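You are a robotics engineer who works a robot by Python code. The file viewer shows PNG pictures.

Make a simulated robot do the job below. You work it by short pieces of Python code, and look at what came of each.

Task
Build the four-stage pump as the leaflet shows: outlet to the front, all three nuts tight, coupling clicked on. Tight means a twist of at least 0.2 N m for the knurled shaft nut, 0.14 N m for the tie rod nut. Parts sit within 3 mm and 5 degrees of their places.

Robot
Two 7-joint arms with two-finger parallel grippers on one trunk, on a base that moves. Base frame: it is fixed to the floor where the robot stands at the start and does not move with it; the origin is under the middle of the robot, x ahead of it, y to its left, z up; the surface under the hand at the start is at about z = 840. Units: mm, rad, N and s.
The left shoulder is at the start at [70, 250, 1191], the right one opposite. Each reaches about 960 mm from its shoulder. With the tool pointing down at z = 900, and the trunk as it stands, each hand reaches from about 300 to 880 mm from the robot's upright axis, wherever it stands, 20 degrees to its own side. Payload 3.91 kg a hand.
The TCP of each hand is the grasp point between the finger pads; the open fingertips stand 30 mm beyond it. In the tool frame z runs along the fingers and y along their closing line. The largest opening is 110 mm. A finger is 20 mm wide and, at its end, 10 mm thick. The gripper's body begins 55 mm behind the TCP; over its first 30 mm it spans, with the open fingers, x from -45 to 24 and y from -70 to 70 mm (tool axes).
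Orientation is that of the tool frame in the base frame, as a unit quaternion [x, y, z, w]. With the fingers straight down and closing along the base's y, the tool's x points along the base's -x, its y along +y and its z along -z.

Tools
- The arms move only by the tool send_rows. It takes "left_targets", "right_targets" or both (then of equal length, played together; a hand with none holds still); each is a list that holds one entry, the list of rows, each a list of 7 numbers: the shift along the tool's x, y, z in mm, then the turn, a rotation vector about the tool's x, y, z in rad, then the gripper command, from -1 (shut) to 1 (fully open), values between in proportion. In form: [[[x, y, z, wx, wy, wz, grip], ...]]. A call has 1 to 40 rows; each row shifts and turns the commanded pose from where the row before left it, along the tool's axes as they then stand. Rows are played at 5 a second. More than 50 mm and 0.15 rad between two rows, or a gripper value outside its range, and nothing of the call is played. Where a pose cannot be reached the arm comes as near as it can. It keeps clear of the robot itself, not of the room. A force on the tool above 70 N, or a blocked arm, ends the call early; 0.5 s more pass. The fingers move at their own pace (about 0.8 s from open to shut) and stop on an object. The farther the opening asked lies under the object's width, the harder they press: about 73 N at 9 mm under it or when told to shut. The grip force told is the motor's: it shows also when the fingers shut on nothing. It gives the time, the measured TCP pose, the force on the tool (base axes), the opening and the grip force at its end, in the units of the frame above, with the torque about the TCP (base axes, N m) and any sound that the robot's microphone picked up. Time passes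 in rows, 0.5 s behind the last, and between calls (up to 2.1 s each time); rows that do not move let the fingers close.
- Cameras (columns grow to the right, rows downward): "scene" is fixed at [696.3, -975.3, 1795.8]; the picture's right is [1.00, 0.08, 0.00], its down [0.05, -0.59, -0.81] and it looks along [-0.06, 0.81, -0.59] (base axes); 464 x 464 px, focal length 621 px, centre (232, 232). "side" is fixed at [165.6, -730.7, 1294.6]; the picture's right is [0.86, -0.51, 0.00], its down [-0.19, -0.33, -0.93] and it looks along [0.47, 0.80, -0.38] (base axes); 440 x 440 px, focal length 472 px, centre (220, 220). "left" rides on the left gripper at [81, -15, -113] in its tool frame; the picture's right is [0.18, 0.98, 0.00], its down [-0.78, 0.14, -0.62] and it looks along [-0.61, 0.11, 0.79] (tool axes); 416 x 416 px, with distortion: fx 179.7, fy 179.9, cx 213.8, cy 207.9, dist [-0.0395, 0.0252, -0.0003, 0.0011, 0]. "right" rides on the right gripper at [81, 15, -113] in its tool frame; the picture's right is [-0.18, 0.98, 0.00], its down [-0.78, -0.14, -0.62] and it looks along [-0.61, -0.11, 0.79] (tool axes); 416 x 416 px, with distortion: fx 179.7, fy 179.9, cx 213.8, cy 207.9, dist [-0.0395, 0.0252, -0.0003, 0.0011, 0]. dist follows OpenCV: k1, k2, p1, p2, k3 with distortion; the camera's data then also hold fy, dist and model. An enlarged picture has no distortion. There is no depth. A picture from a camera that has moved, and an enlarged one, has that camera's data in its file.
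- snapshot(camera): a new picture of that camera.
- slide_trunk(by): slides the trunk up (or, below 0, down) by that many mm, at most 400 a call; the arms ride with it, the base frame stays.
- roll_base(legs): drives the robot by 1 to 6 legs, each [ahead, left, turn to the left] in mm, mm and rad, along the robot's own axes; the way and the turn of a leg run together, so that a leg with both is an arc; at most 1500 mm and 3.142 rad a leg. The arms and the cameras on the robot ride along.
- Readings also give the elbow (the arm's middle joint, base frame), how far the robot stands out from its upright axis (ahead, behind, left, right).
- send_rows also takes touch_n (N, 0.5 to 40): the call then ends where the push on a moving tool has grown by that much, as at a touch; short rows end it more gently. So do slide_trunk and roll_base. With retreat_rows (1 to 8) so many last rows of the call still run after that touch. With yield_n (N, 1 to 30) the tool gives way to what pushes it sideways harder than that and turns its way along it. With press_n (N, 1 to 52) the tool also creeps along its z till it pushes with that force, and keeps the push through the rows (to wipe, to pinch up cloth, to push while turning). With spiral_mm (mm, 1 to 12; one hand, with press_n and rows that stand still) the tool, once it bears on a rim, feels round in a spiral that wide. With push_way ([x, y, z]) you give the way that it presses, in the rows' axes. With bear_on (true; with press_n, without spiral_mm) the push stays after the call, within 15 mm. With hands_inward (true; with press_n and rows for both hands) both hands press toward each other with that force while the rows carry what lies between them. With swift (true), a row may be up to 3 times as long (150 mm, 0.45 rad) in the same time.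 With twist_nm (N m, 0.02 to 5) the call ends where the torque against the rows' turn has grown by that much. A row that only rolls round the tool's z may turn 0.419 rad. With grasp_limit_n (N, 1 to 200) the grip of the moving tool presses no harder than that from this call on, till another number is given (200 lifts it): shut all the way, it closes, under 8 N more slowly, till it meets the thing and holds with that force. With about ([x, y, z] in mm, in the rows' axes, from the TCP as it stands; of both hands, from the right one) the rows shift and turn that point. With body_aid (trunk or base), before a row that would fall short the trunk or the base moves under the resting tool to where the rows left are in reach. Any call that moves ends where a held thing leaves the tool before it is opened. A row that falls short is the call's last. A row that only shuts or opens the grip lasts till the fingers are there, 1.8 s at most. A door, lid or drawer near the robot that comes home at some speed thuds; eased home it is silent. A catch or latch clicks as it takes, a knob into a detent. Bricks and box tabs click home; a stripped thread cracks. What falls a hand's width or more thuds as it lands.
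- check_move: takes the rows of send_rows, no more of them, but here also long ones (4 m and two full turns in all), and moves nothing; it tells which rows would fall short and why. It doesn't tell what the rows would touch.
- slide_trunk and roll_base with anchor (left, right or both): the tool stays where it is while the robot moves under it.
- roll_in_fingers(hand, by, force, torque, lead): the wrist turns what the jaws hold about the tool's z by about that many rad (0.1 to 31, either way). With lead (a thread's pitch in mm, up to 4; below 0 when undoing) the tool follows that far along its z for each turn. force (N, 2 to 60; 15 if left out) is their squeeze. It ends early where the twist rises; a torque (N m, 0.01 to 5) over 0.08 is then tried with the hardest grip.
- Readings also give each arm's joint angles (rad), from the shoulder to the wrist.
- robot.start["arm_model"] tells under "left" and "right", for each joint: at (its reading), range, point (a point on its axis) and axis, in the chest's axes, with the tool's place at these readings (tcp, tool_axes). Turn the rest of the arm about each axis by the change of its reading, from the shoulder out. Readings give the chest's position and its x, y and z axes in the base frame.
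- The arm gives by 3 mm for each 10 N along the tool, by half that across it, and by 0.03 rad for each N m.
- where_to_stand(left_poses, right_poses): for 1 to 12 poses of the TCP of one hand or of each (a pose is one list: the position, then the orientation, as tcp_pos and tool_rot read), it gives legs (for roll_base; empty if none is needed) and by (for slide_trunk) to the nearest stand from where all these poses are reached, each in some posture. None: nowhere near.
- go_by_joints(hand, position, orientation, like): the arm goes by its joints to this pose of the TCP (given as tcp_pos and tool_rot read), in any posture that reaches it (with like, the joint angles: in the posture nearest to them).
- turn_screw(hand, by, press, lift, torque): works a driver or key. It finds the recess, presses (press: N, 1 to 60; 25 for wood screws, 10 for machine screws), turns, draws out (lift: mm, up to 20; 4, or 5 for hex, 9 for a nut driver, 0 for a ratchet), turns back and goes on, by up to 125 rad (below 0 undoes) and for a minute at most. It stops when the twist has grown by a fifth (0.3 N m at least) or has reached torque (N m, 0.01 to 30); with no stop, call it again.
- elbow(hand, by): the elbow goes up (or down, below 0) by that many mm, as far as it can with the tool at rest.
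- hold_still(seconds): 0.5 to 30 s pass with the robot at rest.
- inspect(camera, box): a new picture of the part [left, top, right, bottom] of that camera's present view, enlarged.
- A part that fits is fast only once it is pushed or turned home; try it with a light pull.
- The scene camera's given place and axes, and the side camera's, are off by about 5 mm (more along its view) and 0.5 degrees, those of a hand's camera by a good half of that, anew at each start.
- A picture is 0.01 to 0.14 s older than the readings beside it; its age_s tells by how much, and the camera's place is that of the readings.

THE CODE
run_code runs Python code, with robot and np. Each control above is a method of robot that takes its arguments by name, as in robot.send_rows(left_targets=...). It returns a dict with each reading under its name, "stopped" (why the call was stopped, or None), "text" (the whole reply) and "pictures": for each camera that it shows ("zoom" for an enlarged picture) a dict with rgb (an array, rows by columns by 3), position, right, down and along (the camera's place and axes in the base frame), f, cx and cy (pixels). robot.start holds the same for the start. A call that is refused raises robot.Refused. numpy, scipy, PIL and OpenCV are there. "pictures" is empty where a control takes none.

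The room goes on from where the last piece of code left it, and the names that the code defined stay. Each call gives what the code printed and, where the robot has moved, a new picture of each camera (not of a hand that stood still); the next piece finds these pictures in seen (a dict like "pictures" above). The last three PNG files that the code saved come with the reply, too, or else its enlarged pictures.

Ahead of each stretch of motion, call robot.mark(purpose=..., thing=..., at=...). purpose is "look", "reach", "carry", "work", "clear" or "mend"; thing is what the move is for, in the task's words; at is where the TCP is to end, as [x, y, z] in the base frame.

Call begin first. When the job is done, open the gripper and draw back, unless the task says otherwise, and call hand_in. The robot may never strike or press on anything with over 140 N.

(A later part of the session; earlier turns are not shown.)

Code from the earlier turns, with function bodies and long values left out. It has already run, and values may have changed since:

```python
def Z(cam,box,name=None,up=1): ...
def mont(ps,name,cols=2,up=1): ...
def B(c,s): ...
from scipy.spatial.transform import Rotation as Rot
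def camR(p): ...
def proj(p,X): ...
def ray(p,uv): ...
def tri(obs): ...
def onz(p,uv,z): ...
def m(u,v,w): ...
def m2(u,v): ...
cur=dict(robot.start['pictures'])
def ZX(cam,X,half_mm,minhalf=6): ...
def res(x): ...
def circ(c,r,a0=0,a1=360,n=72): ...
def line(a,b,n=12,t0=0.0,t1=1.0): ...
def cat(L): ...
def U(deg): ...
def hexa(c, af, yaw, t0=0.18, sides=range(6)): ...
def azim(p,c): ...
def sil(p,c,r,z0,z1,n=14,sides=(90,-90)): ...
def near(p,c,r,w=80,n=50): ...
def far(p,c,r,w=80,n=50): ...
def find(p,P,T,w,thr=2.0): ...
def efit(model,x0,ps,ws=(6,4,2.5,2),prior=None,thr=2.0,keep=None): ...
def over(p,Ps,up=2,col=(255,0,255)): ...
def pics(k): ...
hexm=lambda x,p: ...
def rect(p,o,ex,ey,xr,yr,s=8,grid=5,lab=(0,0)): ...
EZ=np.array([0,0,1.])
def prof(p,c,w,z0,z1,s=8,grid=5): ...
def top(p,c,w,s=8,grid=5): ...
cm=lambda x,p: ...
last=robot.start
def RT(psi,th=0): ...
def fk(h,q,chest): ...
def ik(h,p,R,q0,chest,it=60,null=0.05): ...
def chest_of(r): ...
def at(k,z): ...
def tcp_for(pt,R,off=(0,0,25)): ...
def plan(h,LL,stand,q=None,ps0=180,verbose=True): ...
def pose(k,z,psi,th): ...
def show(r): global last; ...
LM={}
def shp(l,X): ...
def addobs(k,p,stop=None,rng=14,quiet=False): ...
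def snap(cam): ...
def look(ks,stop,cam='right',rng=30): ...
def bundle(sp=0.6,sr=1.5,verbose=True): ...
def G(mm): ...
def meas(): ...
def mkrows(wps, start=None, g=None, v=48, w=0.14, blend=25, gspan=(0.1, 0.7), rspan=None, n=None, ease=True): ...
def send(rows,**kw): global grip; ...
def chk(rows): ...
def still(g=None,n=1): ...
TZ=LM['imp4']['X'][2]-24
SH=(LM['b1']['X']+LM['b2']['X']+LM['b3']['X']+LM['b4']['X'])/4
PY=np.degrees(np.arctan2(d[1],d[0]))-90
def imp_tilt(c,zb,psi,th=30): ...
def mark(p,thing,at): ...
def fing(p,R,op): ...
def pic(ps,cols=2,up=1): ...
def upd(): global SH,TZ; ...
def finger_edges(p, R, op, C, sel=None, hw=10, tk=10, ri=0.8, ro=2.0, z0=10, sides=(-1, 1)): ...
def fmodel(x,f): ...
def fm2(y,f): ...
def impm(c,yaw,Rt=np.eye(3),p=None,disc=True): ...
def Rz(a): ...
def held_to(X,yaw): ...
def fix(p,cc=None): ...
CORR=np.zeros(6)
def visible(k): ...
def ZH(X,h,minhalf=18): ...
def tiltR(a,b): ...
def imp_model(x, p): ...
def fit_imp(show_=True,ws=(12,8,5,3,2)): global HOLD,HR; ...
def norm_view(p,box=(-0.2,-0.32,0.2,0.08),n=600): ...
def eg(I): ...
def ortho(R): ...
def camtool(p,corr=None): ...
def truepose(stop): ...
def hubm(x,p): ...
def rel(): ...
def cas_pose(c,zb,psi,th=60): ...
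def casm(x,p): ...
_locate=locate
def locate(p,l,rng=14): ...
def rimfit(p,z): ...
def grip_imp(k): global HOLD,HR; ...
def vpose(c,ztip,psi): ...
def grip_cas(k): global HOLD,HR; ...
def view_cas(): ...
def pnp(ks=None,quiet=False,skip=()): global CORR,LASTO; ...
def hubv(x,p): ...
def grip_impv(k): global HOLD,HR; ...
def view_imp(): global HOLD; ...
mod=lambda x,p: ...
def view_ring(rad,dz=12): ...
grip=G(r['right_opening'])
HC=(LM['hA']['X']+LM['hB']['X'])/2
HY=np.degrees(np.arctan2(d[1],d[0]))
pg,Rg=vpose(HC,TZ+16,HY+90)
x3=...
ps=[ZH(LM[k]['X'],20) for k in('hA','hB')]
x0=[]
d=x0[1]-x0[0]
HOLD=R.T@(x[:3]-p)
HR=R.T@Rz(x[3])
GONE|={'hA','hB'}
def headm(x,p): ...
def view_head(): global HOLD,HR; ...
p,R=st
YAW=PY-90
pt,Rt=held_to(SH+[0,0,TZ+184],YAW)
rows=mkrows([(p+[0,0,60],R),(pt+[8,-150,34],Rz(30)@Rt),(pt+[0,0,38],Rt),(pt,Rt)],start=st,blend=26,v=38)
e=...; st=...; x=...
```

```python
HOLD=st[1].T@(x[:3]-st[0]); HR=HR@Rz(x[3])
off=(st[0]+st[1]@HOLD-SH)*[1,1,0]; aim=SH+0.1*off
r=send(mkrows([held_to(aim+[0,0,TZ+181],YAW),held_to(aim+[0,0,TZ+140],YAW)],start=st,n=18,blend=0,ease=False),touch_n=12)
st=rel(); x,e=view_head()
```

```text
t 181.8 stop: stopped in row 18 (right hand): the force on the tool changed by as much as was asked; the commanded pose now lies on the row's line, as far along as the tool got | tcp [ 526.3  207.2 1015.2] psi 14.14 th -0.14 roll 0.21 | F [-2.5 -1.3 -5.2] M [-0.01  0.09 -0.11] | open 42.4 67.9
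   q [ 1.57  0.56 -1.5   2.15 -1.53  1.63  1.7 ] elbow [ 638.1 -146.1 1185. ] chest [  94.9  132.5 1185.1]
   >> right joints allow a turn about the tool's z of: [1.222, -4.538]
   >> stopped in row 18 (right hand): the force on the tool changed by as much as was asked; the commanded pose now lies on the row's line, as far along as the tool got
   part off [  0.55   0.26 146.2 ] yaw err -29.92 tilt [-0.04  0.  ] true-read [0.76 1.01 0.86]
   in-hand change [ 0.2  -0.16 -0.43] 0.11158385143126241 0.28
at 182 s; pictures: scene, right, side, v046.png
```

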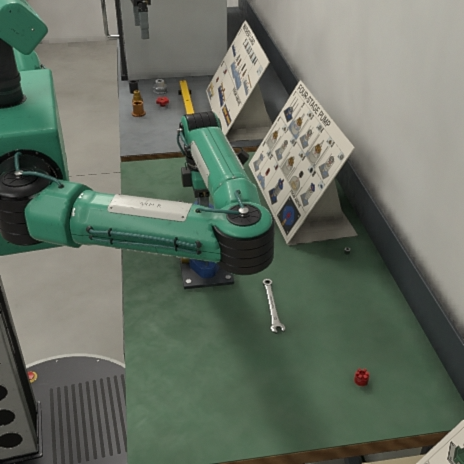

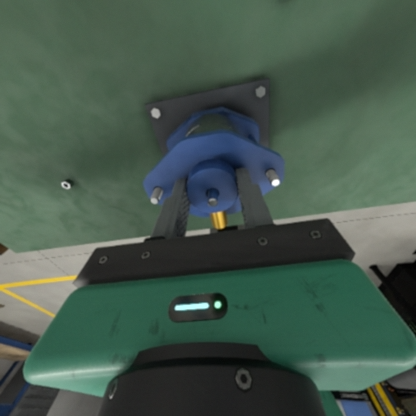

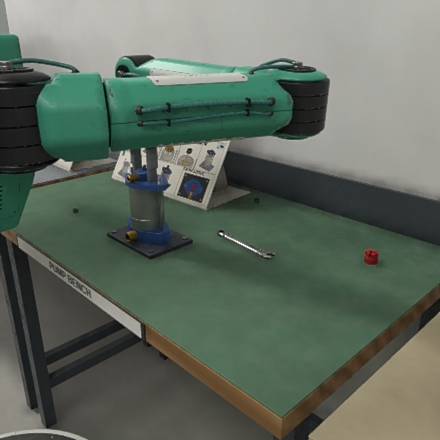

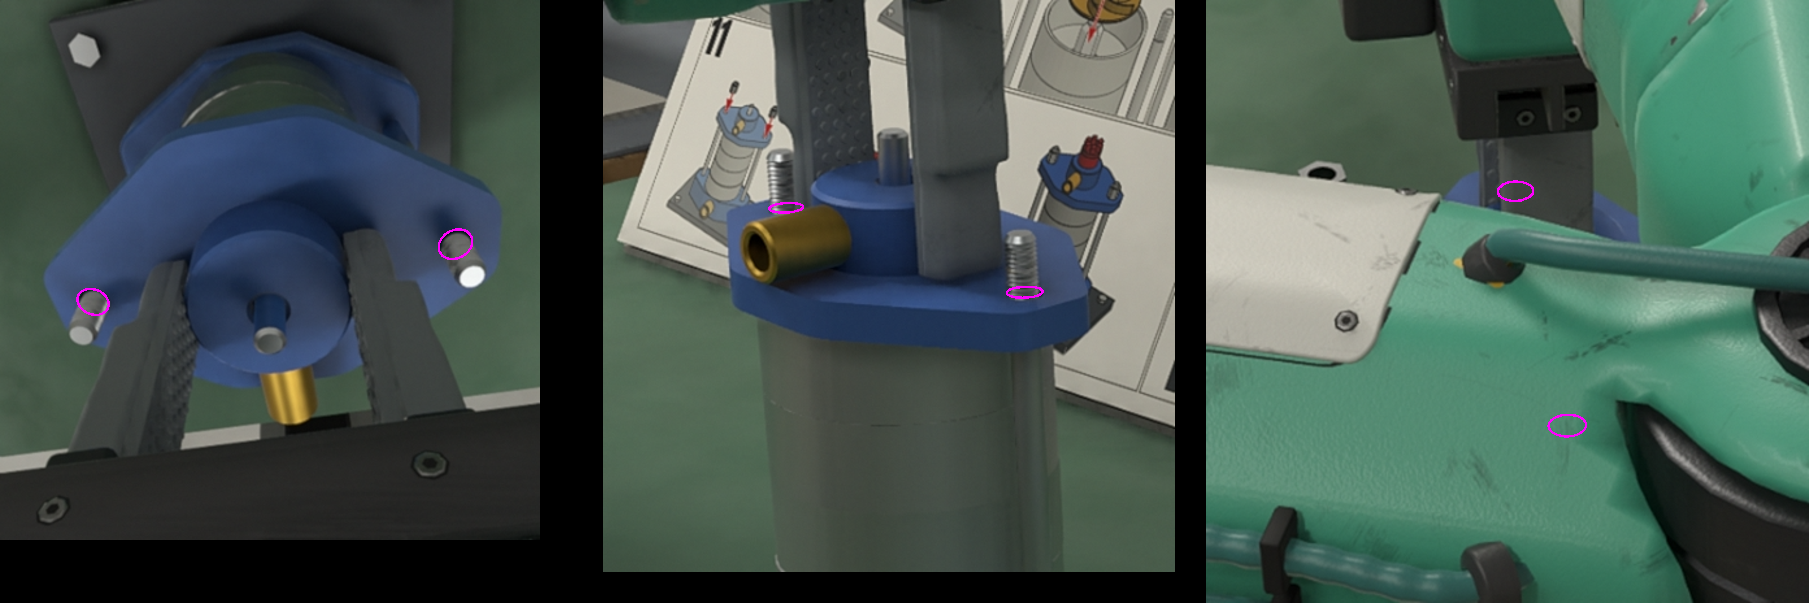

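```python
p,R=st
pp,RR,ax,pts=fk('right',last['right_joint angles'],chest_of(last)); W=p+R@[0,0,-190]; print(pts[5],W,ax[5],ax[4])
a6=ax[5]; 
def ring(c,a,r,n=48):
    u=np.cross(a,[0.1,0.2,1]);u/=np.linalg.norm(u);v=np.cross(a,u);t=np.linspace(0,2*np.pi,n)[:,None]; return c+r*(u*np.cos(t)+v*np.sin(t))
M=np.r_[ring(W+40*a6,a6,40),ring(W-40*a6,a6,40),line(W-60*a6,W+60*a6,13)[0],circ(p+[0,0,135],40)[0]]
a=ZX('scene',W-[0,0,30],120); b=ZX('side',W,120)
c=Z('scene',[270,130,380,270]); d_=Z('side',[190,90,280,220])
pic([over(a,M,1.5),over(b,M,1.5)],2); pic([c,d_],2,1.5)
```

```text
[ 523.54  205.45 1207.93] [ 527.71  208.91 1206.06] [-0.93 -0.36  0.  ] [-0.36  0.93  0.06]
at 182 s; pictures: v047.png, v048.png
```

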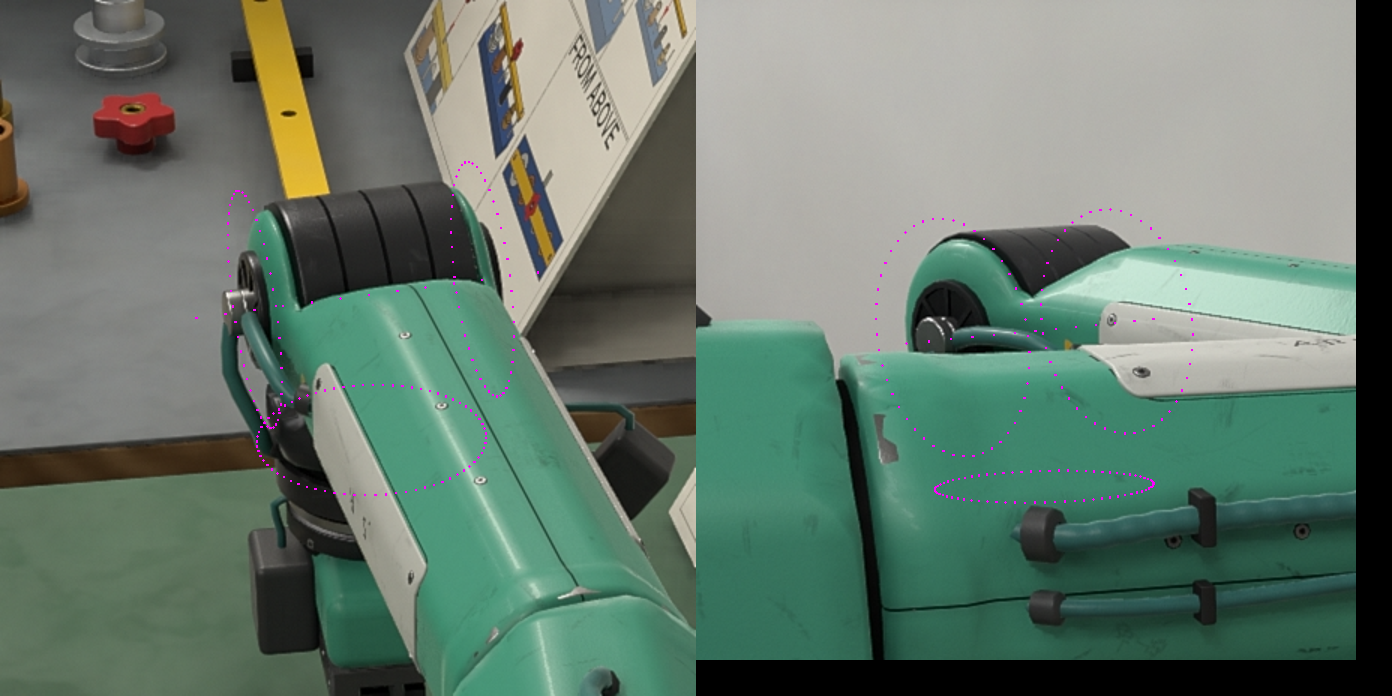

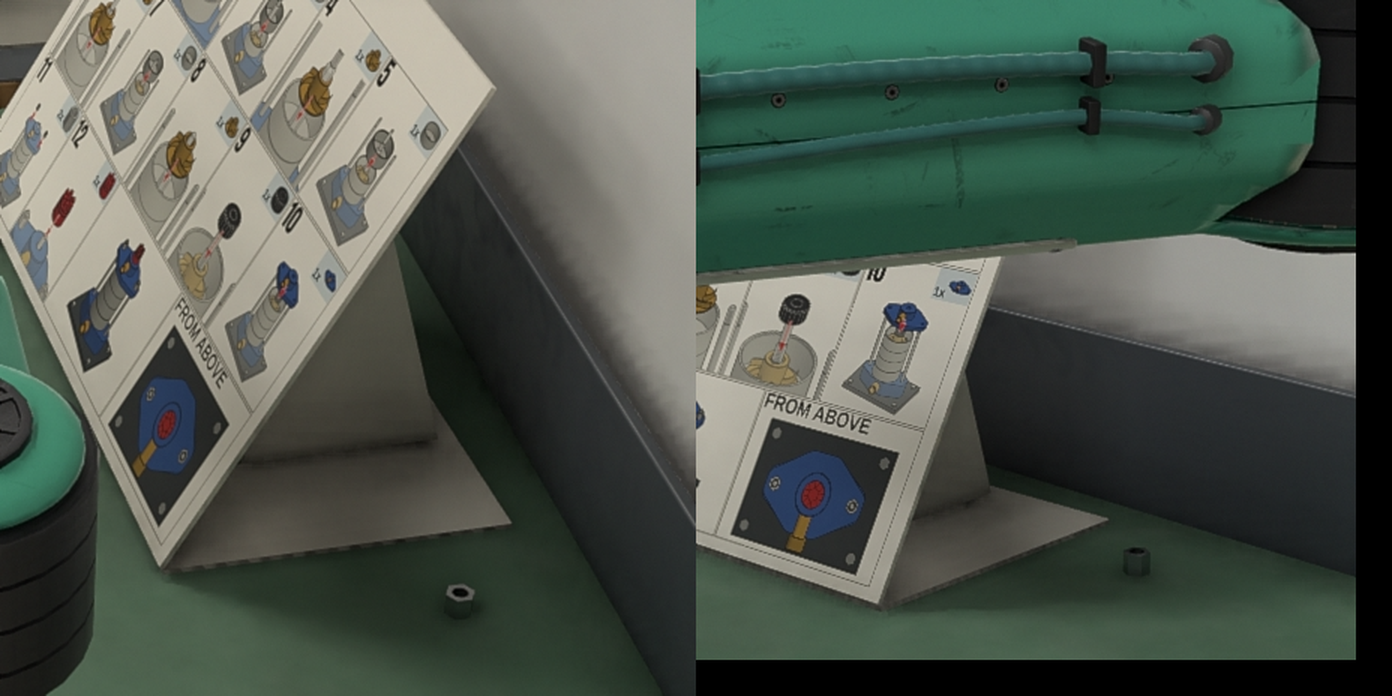

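```python
c['cam']='scene'; d_['cam']='side'; f=lambda u,v:(u/1.5,v/1.5)
Lb,e1=tri([(fix(c),f(163,567)),(fix(d_),f(881-696,606))]); Lf,e2=tri([(fix(c),f(511,523)),(fix(d_),f(1108-696,518))]); print(Lb,e1,Lf,e2)
dl=(Lf-Lb)*[1,1,0]; dl/=np.linalg.norm(dl); nl=np.cross(EZ,dl); N2=LM['nut2']['X']; print('side plane gap',(Lb-N2)@nl,np.degrees(np.arctan2(dl[1],dl[0])))
o,dd=ray(fix(c),f(495,91)); Lt=o+dd*((Lb-o)@nl)/(dd@nl); print('top',Lt)
w1,w2=onz(fix(c),f(400,235),TZ),onz(fix(c),f(658,660),TZ); dw=(w1-w2)/np.linalg.norm(w1-w2); print(w1,w2,'wall gap',np.linalg.norm(np.cross((N2-w2)*[1,1,0],dw)))
pg,Rg=vpose(N2,TZ+1.8,196.17)
edge=line(Lb,Lt,200)[0]
for lift in (0,25,50):
    Q=(edge-(pg+[0,0,lift]))@Rg
    def bx(lo,hi): return np.linalg.norm(np.maximum(np.maximum(np.array(lo)-Q,Q-np.array(hi)),0),axis=1).min()
    print(lift,'rail',bx([-24,-64,-80],[24,64,-55]).round(),'body',bx([-47,-52,-120],[27,52,-78]).round(),'cam',bx([65,-10,-145],[105,40,-100]).round(),'wrist',(np.hypot(Q[:,0],Q[:,1])[(Q[:,2]<-120)]-50).min().round())
```

```text
[730.12 303.12 843.56] [0.72, 0.72] [911.79 358.89 842.93] [0.27, 0.27]
side plane gap 62.194000681074336 17.066948007430582
top [ 873.27  347.06 1102.64]
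[869.69 656.79 839.53] [976.09 252.3  839.53] wall gap 85.19078229864185
0 rail 45.0 body 24.0 cam 21.0 wrist 12.0
25 rail 33.0 body 14.0 cam 25.0 wrist 12.0
50 rail 20.0 body 10.0 cam 33.0 wrist 12.0
at 182 s; pictures: none, as the robot has not moved
```

```python
p,R=st
mark('clear','pump head',p+[0,0,55])
r=send(still(G(54))); st=pnp(quiet=True); p,R=st
Rg=Rot.from_rotvec(np.radians(4)*U(16.17)).as_matrix()@RT(196.17,0); pg=np.array([N2[0],N2[1],TZ+6.5])-26.3*Rg[:,2]; print(pg,(pg-190*Rg[:,2]-N2)@nl)
rows=mkrows([(p+[0,0,58],R),(np.array([700,150,1050.]),RT(105,0)),(np.array([880,140,965.]),RT(194,0)),(pg+[12,-48,34],Rg),(pg+[0,0,20],Rg)],start=st,g=G(30),gspan=(0.3,0.6),blend=26,v=45,w=0.145)
print(len(rows))
if 'every row' in chk(rows):
    mark('reach','first tie rod nut',pg)
    r=send(rows); st=pnp(); print(st[0]-pg)
    pic([over(q,fing(*st,30),1.3) for q in [ZH(N2,35),ZX('side',N2,40),ZX('side',SH+[0,0,TZ+135],70)]],3)
```

```text
t 182.5 stop: None | tcp [ 525.6  207.  1015. ] psi 14.14 th -0.26 roll 0.20 | F [0.3 0.4 2.1] M [ 0.03 -0.01 -0.04] | open 54.5 0.1
   q [ 1.57  0.57 -1.5   2.15 -1.54  1.63  1.7 ] elbow [ 640.4 -147.6 1184.1] chest [  94.9  132.6 1185.3]
   >> right joints allow a turn about the tool's z of: [1.222, -4.538]
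[880.18 282.21 872.27] -15.086476464407339
29
check: every row is in reach
t 189.3 stop: None | tcp [881.3 281.6 894.9] psi 195.87 th -0.05 roll 3.70 | F [-0.2 -0.5  0.6] M [-0.02 -0.01 -0.01] | open 31.4 0.0
   q [ 1.4   0.21 -1.48  0.75 -1.67  1.45 -2.54] elbow [ 628.7   -7.1 1120.8] chest [  96.4  133.5 1184.5]
   >> right joints allow a turn about the tool's z of: [5.585, -0.349]
pnp [('nut2', 0.01)] dropped [] corr [-0.05 -0.38  0.19 -0.41 -0.17 -0.04] true-read [ 1.21  0.02 -0.29]
[ 2.33 -0.59 22.35]
at 189 s; pictures: scene, right, side, v049.png
```

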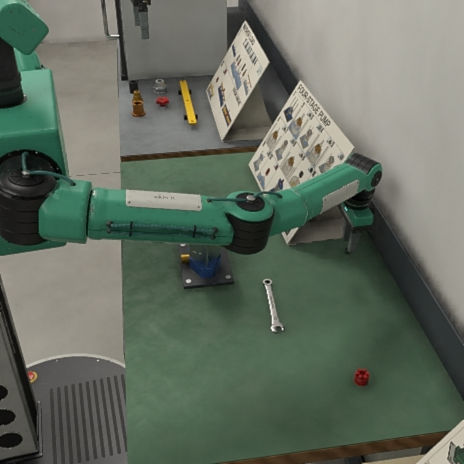

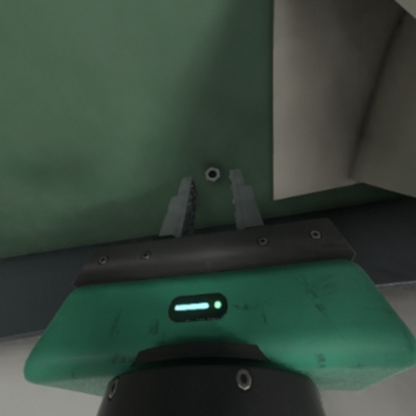

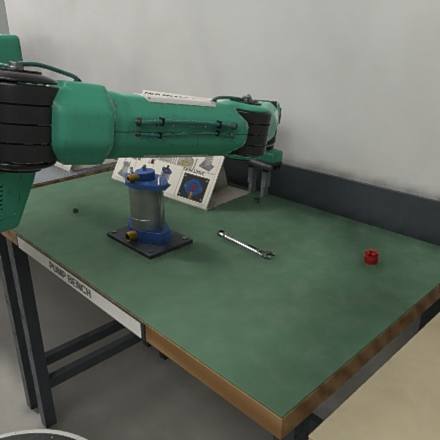

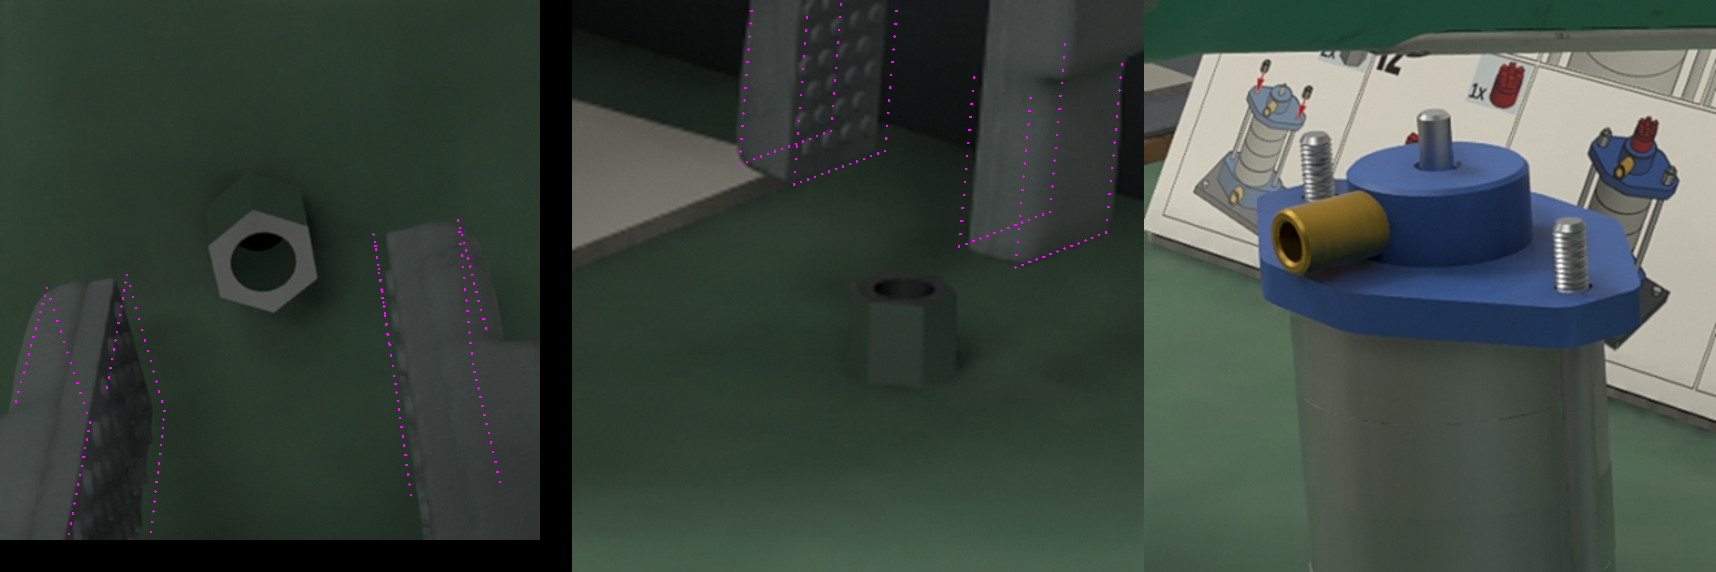

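```python
off=(st[0]-pg)*[1,1,0]
r=send(mkrows([(pg+0.1*off,Rg)],start=st,n=4,g=G(24))+still(-1),grasp_limit_n=25)
def nut_inhand(x0=None):
    # nut pose in tool axes: top centre, turn, two tilts
    snap('right'); p,R=camtool(cur['right'],CORR); hh=ZH(p+R@[0,0,24],17,minhalf=14); p,R=camtool(hh)
    def mod(x,_):
        Rn=R@np.diag([1,-1,-1.])@tiltR(x[4],x[5]); Rc=13.05/np.sqrt(3)
        P,T=cat([hexa([0,0,0],13.05,x[3],sides=(0,2,3,5)),circ([0,0,0],4.35,n=50),hexa([0,0,-NH],13.05,x[3],sides=(0,5))])
        return p+R@x[:3]+P@Rn.T,T@Rn.T
    if x0 is None:
        X=p+R@[0,0,20.8]; uv,e,fr,d=_locate(hh,dict(X=X,shape=('circ',4.35)),36); q=fix(hh); x0=[*(R.T@(X+d[0]*q['right']+d[1]*q['down']-p)),0,0,0]
    x,e=efit(mod,x0,[hh],ws=(8,5,3,2),thr=0.6); print('nut in hand',x,e)
    return x,e,over(hh,mod(x,0)[0],1.5)
NH=12
xn,e,im=nut_inhand(); pic([im,ZX('side',N2,30)],2)
```

```text
t 191.7 stop: None | tcp [877.  280.7 872.6] psi 196.46 th -0.12 roll 4.04 | F [-0.3  0.7 -0.2] M [-0.02 -0.01  0.  ] | open 12.5 25.6
   q [ 1.37  0.21 -1.49  0.75 -1.68  1.41 -2.55] elbow [ 628.9   -7.9 1108.8] chest [  96.4  133.3 1184.5]
   >> right joints allow a turn about the tool's z of: [5.585, -0.349]
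nut in hand [-1.11  0.2  18.75  0.09  1.   -0.79] 0.23
at 192 s; pictures: scene, right, side, v050.png
```

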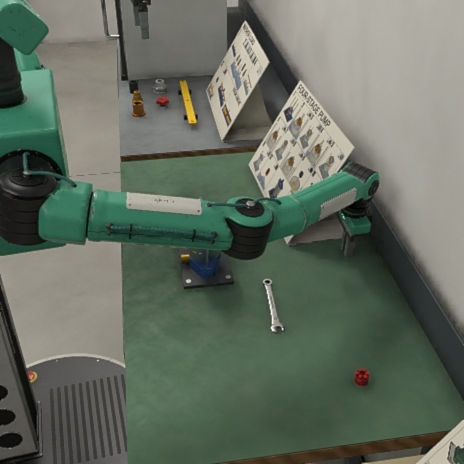

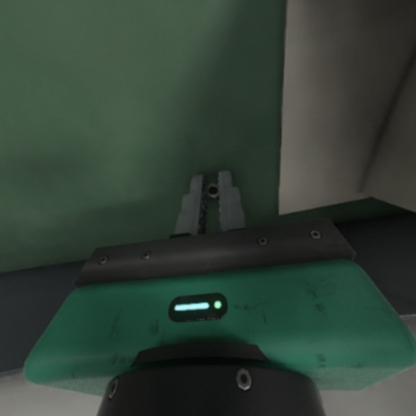

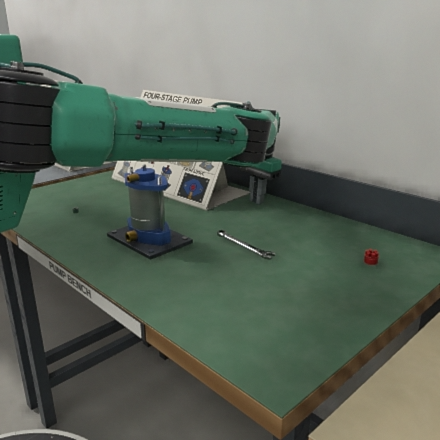

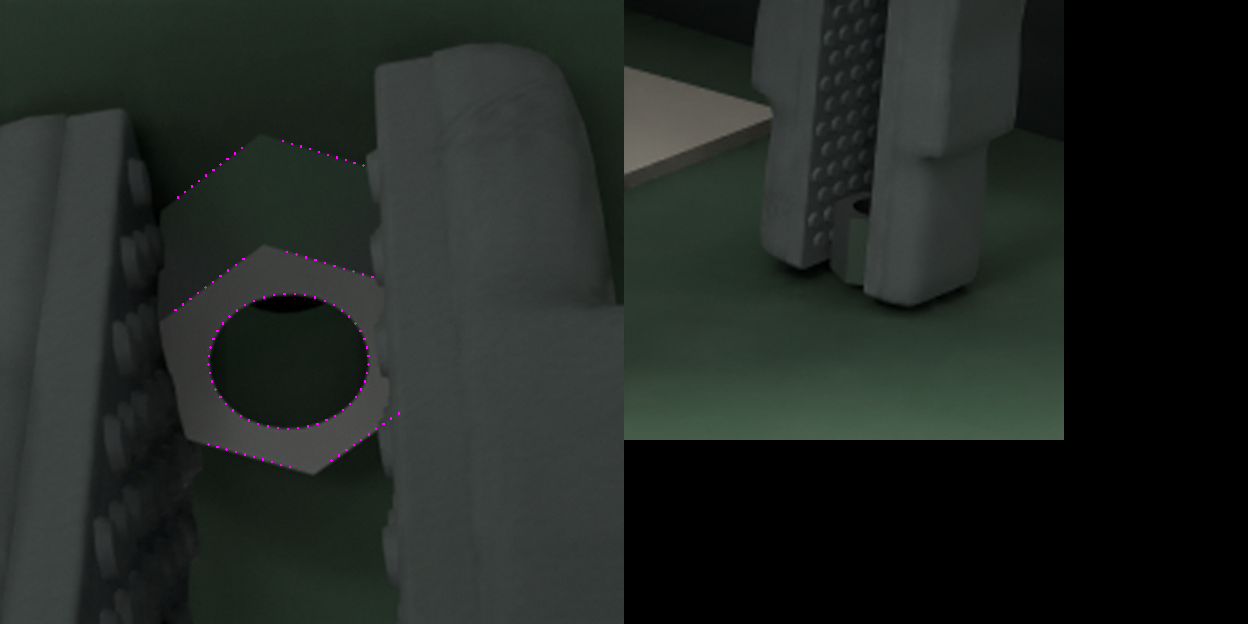

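```python
GONE.add('nut2'); HOLD=np.array([-1.8,0.1,19.9]); HR=RT(0,0).T; YAW=PY+180
st=camtool(cur['right'],CORR); p,R=st
ROD=LM['rodR']['X']*[1,1,0]; ZROD=LM['rodR']['X'][2]
pt,Rt=held_to(ROD+[0,0,ZROD+12+8],YAW)
mark('carry','first tie rod nut onto the right tie rod',pt-[0,0,15])
rows=mkrows([(p+[0,0,24],R),(p+[5,-55,40],R),(np.array([800,150,1010.]),Rt),(pt+[70,-10,26],Rt),(pt+[0,0,24],Rt),(pt,Rt)],start=st,blend=24,v=40)
def reln():
    p,R=pnp(); print('   nut off',p+R@HOLD-ROD-[0,0,TZ],'tcp off',(p+R@[0,0,25]-ROD)[:2],'tilt',np.degrees([R[1,2],-R[0,2]])); return p,R
def nutm(x,R,p=None):
    Rn=R@np.diag([1,-1,-1.]); P,T=cat([hexa([0,0,0],13.05,0,t0=0),hexa([0,0,-12],13.05,0,t0=0),circ([0,0,0],4.35,n=40)]); return x+P@Rn.T,T@Rn.T
def view_nut():
    X=st[0]+st[1]@HOLD; ps=[ZH(X-[0,0,10],24),ZX('side',X-[0,0,10],26),ZX('scene',X-[0,0,10],30)]
    pic([over(q,nutm(X,st[1])[0],1.4) for q in ps],3); return ps
if 'every row' in chk(rows):
    r=send(rows); st=reln(); xn,e,im=nut_inhand(xn); ps=view_nut()
```

```text
check: every row is in reach
t 195.2 stop: None | tcp [ 537.4  156.4 1038.9] psi 194.01 th -0.21 roll -0.14 | F [ 0.9  0.5 -1.2] M [-0.02 -0.01  0.02] | open 12.5 25.2
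   q [ 1.58  0.71 -1.43  2.23 -1.48  1.68 -1.5 ] elbow [ 624.1 -202.7 1188.7] chest [  96.6  131.7 1180.1]
   >> right joints allow a turn about the tool's z of: [4.538, -1.396]
pnp [('b1', 0.02), ('b2', 0.01), ('shaft', 0.02), ('rodL', 0.02)] dropped [] corr [ 0.14 -1.82 -0.11  0.04 -0.38 -0.97] true-read [ 0.73  1.34 -0.07]
   nut off [  0.07   0.7  179.4 ] tcp off [-1.64  0.17] tilt [-0.02 -0.19]
nut in hand [-1.17  0.16 18.82  0.23  0.93 -0.76] 0.23
at 195 s; pictures: scene, right, side, v051.png
```

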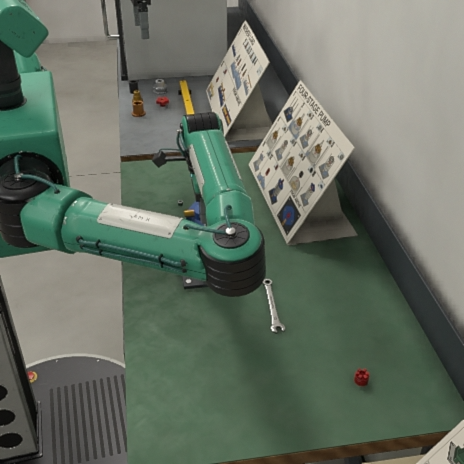

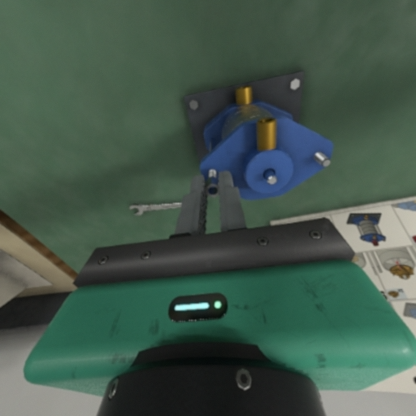

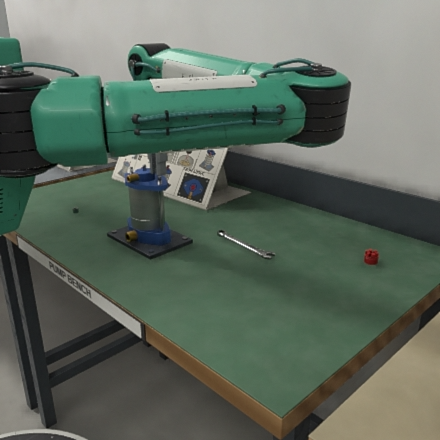

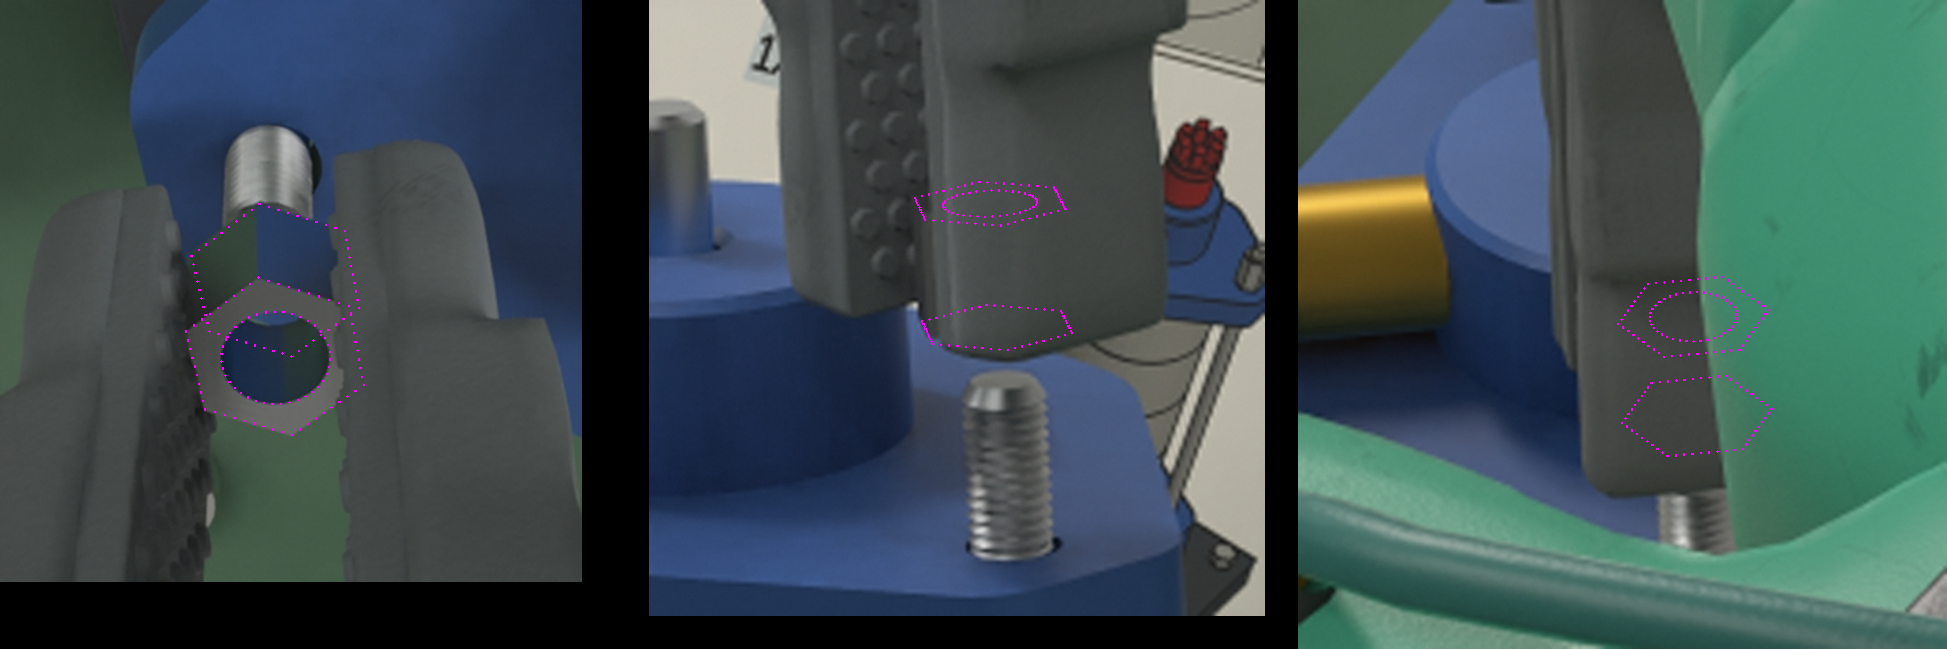

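```python
r=send(mkrows([held_to(ROD+[0,0,TZ+177.5],YAW),held_to(ROD+[0,0,TZ+157],YAW)],start=st,n=11,blend=0,ease=False),touch_n=6)
st=reln(); ps=view_nut()
```

```text
t 197.9 stop: stopped in row 11 (right hand): the force on the tool changed by as much as was asked; the commanded pose now lies on the row's line, as far along as the tool got | tcp [ 537.7  156.2 1022.3] psi 194.14 th -0.23 roll -0.03 | F [ 1.5 -0.9 -0.8] M [-0.02 -0.05 -0.02] | open 12.2 25.1
   q [ 1.55  0.71 -1.45  2.24 -1.52  1.67 -1.51] elbow [ 627.4 -200.6 1177.7] chest [  96.8  131.8 1180. ]
   >> right joints allow a turn about the tool's z of: [4.538, -1.396]
   >> stopped in row 11 (right hand): the force on the tool changed by as much as was asked; the commanded pose now lies on the row's line, as far along as the tool got
pnp [('b1', 0.03), ('b2', 0.04), ('shaft', 0.02), ('rodL', 0.01), ('rodR', 0.03)] dropped [] corr [-0.52 -1.66 -0.36  0.51  0.44 -1.77] true-read [ 0.76  0.97 -0.66]
   nut off [  0.4    0.13 162.21] tcp off [-1.31 -0.4 ] tilt [ 0.01 -0.19]
at 198 s; pictures: scene, right, side, v052.png
```

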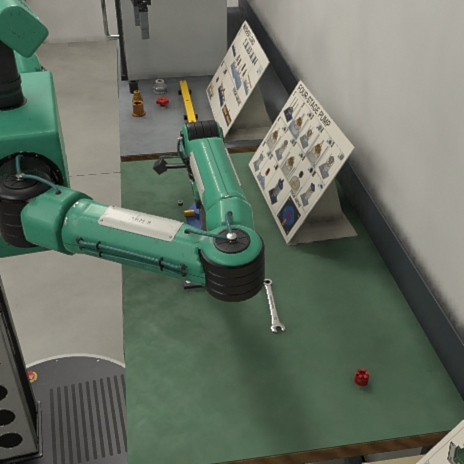

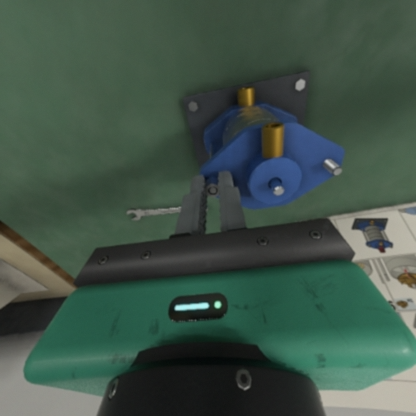

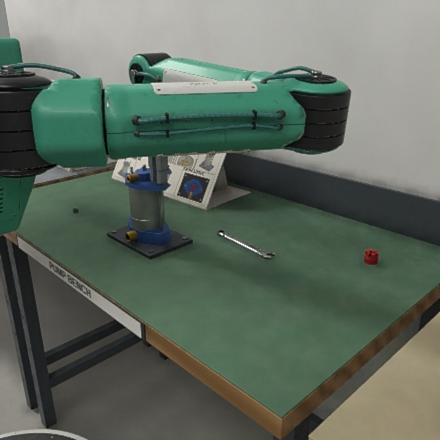

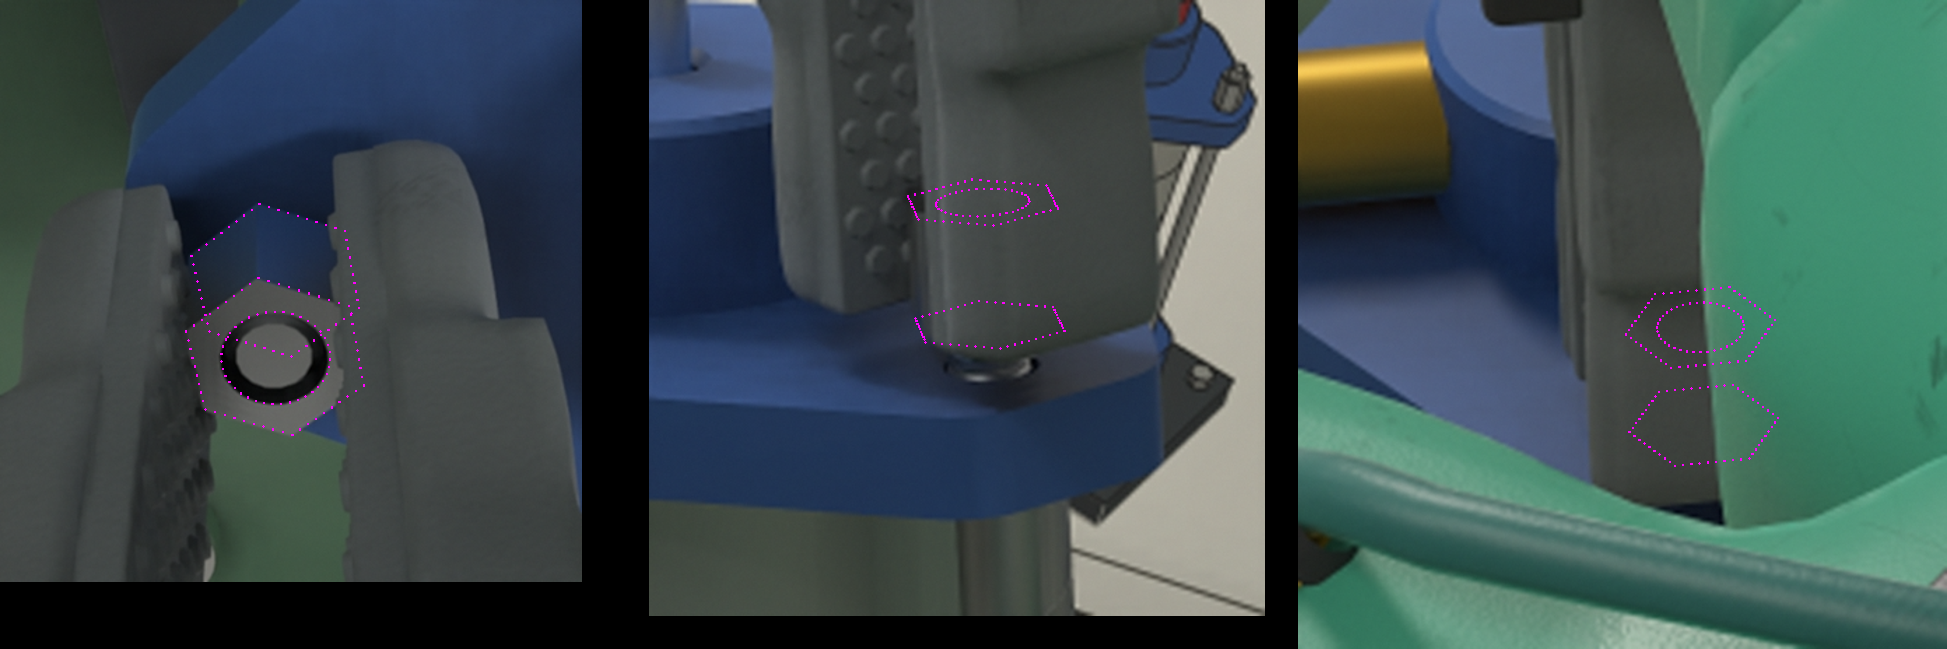

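```python
HOLD=np.array([-1.42,0.08,19.3])
mark('work','screw the first tie rod nut tight',ROD+[0,0,TZ+178.5])
r=send([[0,0,0,0,0,np.pi/9,-1]]*9,press_n=3,twist_nm=0.15,about=[-1.42,0.08,0])
st=reln(); ps=view_nut()
```

```text
t 200.2 stop: None | tcp [ 540.5  157.2 1021.8] psi 13.55 th 0.24 roll -0.09 | F [5.  1.6 0.8] M [0.04 0.02 0.04] | open 12.5 25.8
   q [ 1.54  0.71 -1.44  2.23 -1.52  1.67  1.63] elbow [ 626.3 -200.5 1175.5] chest [  96.7  131.7 1180.4]
   >> right joints allow a turn about the tool's z of: [1.396, -4.538]
pnp [('nut1', 0.03), ('b2', 0.04), ('b3', 0.05), ('b4', 0.04), ('shaft', 0.01), ('rodL', 0.03), ('rodR', 0.08)] dropped [] corr [-0.52 -1.75 -1.29 -1.03  1.   -1.5 ] true-read [ 0.67  0.59 -0.71]
   nut off [  0.01  -0.14 162.25] tcp off [1.39 0.29] tilt [ 0.15 -0.17]
at 200 s; pictures: scene, right, side, v053.png
```

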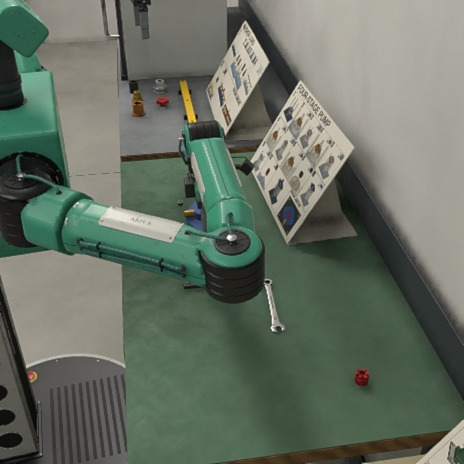

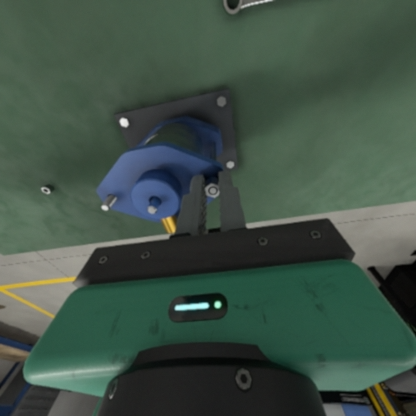

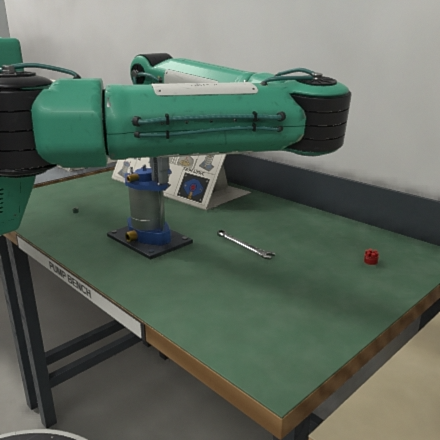

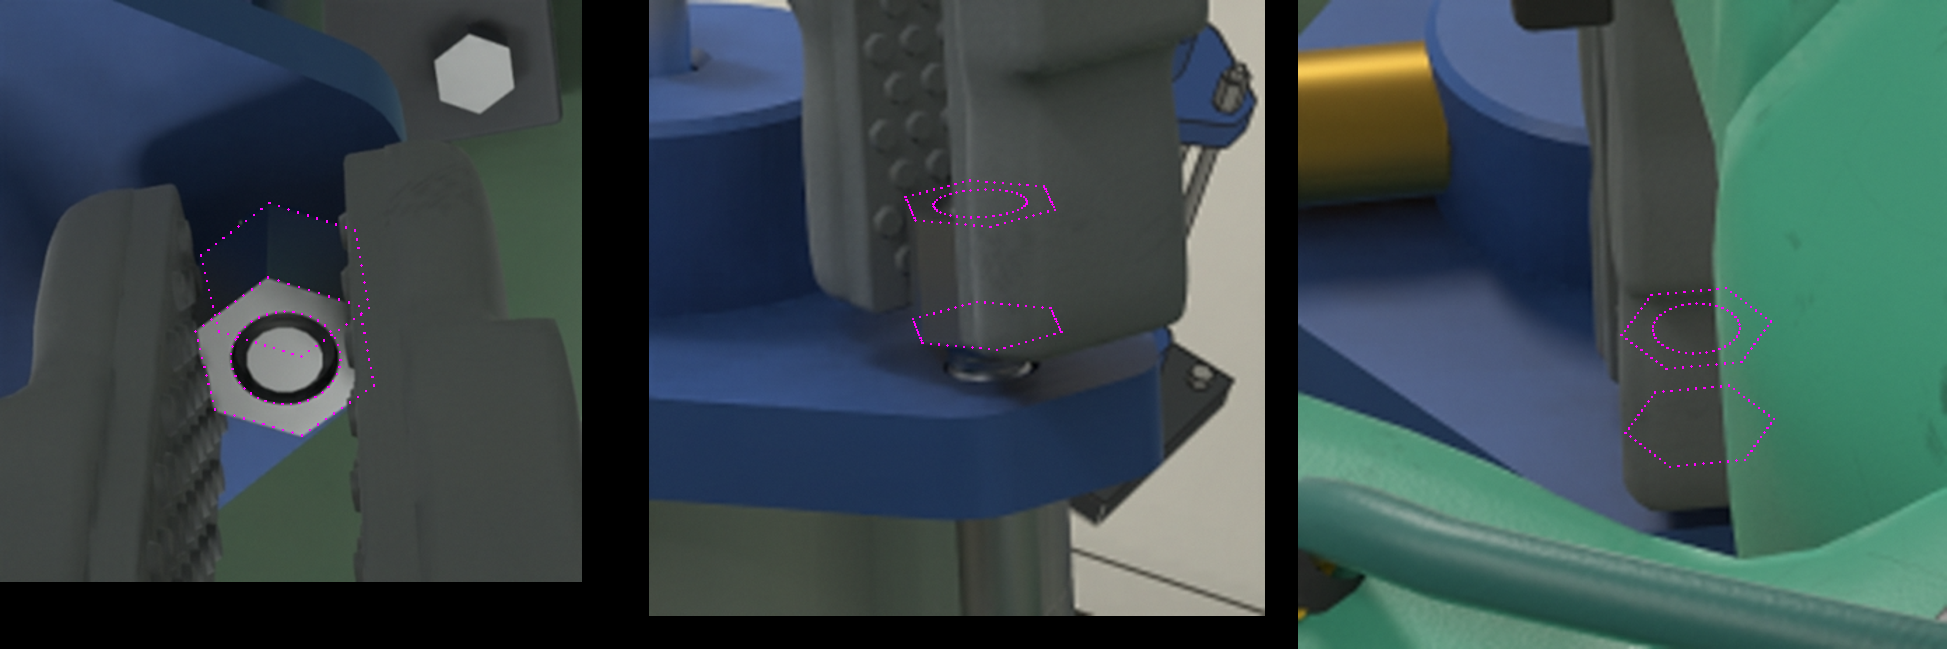

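```python
r=send(still(G(22))); st=reln(); p,R=st
def back_and_centre(ang,dz=0.8):
    p,R=st; d=-(p+R@[0,0,25]-ROD)*[0.9,0.9,0]+[0,0,dz]
    rows=[[*map(float,R.T@d),0,0,-0.12,grip]]; n=int(np.ceil((ang-0.12)/0.41)); rows+=[[0,0,0,0,0,-(ang-0.12)/n,grip]]*n
    return send(rows)
r=back_and_centre(2*np.pi/3); st=reln()
if np.linalg.norm((st[0]+st[1]@[0,0,25]-ROD)[:2])<0.9:
    r=show(robot.roll_in_fingers(hand='right',by=28,force=15,torque=0.24,lead=1.25)); grip=G(r['right_opening'])
    st=reln()
X=ROD+[0,0,TZ+158]; ps=[ZH(X-[0,0,5],26),ZX('side',X-[0,0,5],28),ZX('scene',X-[0,0,5],30)]
pic([over(q,circ(X,4.35,n=30)[0],1.4) for q in ps],3)
```

```text
t 201.6 stop: None | tcp [ 540.1  157.5 1021.6] psi 13.44 th 0.23 roll 0.03 | F [-0.4  0.8 -0.2] M [ 0.03 -0.01 -0.01] | open 22.4 0.1
   q [ 1.54  0.71 -1.44  2.23 -1.52  1.67  1.64] elbow [ 625.3 -203.2 1177.1] chest [  95.3  132.  1180.3]
   >> right joints allow a turn about the tool's z of: [1.396, -4.538]
pnp [('nut1', 0.04), ('b2', 0.04), ('b3', 0.06), ('b4', 0.04), ('shaft', 0.01), ('rodL', 0.04), ('rodR', 0.09)] dropped [] corr [-0.53 -1.83 -1.3  -1.11  0.66 -0.84] true-read [ 0.67  0.68 -0.71]
   nut off [ -0.4    0.23 162.06] tcp off [0.98 0.64] tilt [ 0.05 -0.14]
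t 203.3 stop: None | tcp [ 538.4  156.5 1022. ] psi 133.74 th 0.21 roll -0.09 | F [-0.4  0.7  0.4] M [0.05 0.   0.01] | open 22.4 0.0
   q [ 1.51  0.71 -1.41  2.23 -1.53  1.69 -0.46] elbow [ 624.8 -201.5 1165.3] chest [  95.3  132.1 1180.2]
   >> right joints allow a turn about the tool's z of: [3.491, -2.443]
pnp [('b2', 0.04), ('shaft', 0.03), ('rodL', 0.04), ('rodR', 0.07)] dropped [] corr [-0.12 -1.25  0.05 -1.8  -0.44  0.36] true-read [ 1.01  0.15 -1.66]
   nut off [  0.52  -1.88 161.51] tcp off [-0.55 -0.9 ] tilt [0.05 0.24]
at 203 s; pictures: scene, right, side, v054.png
```

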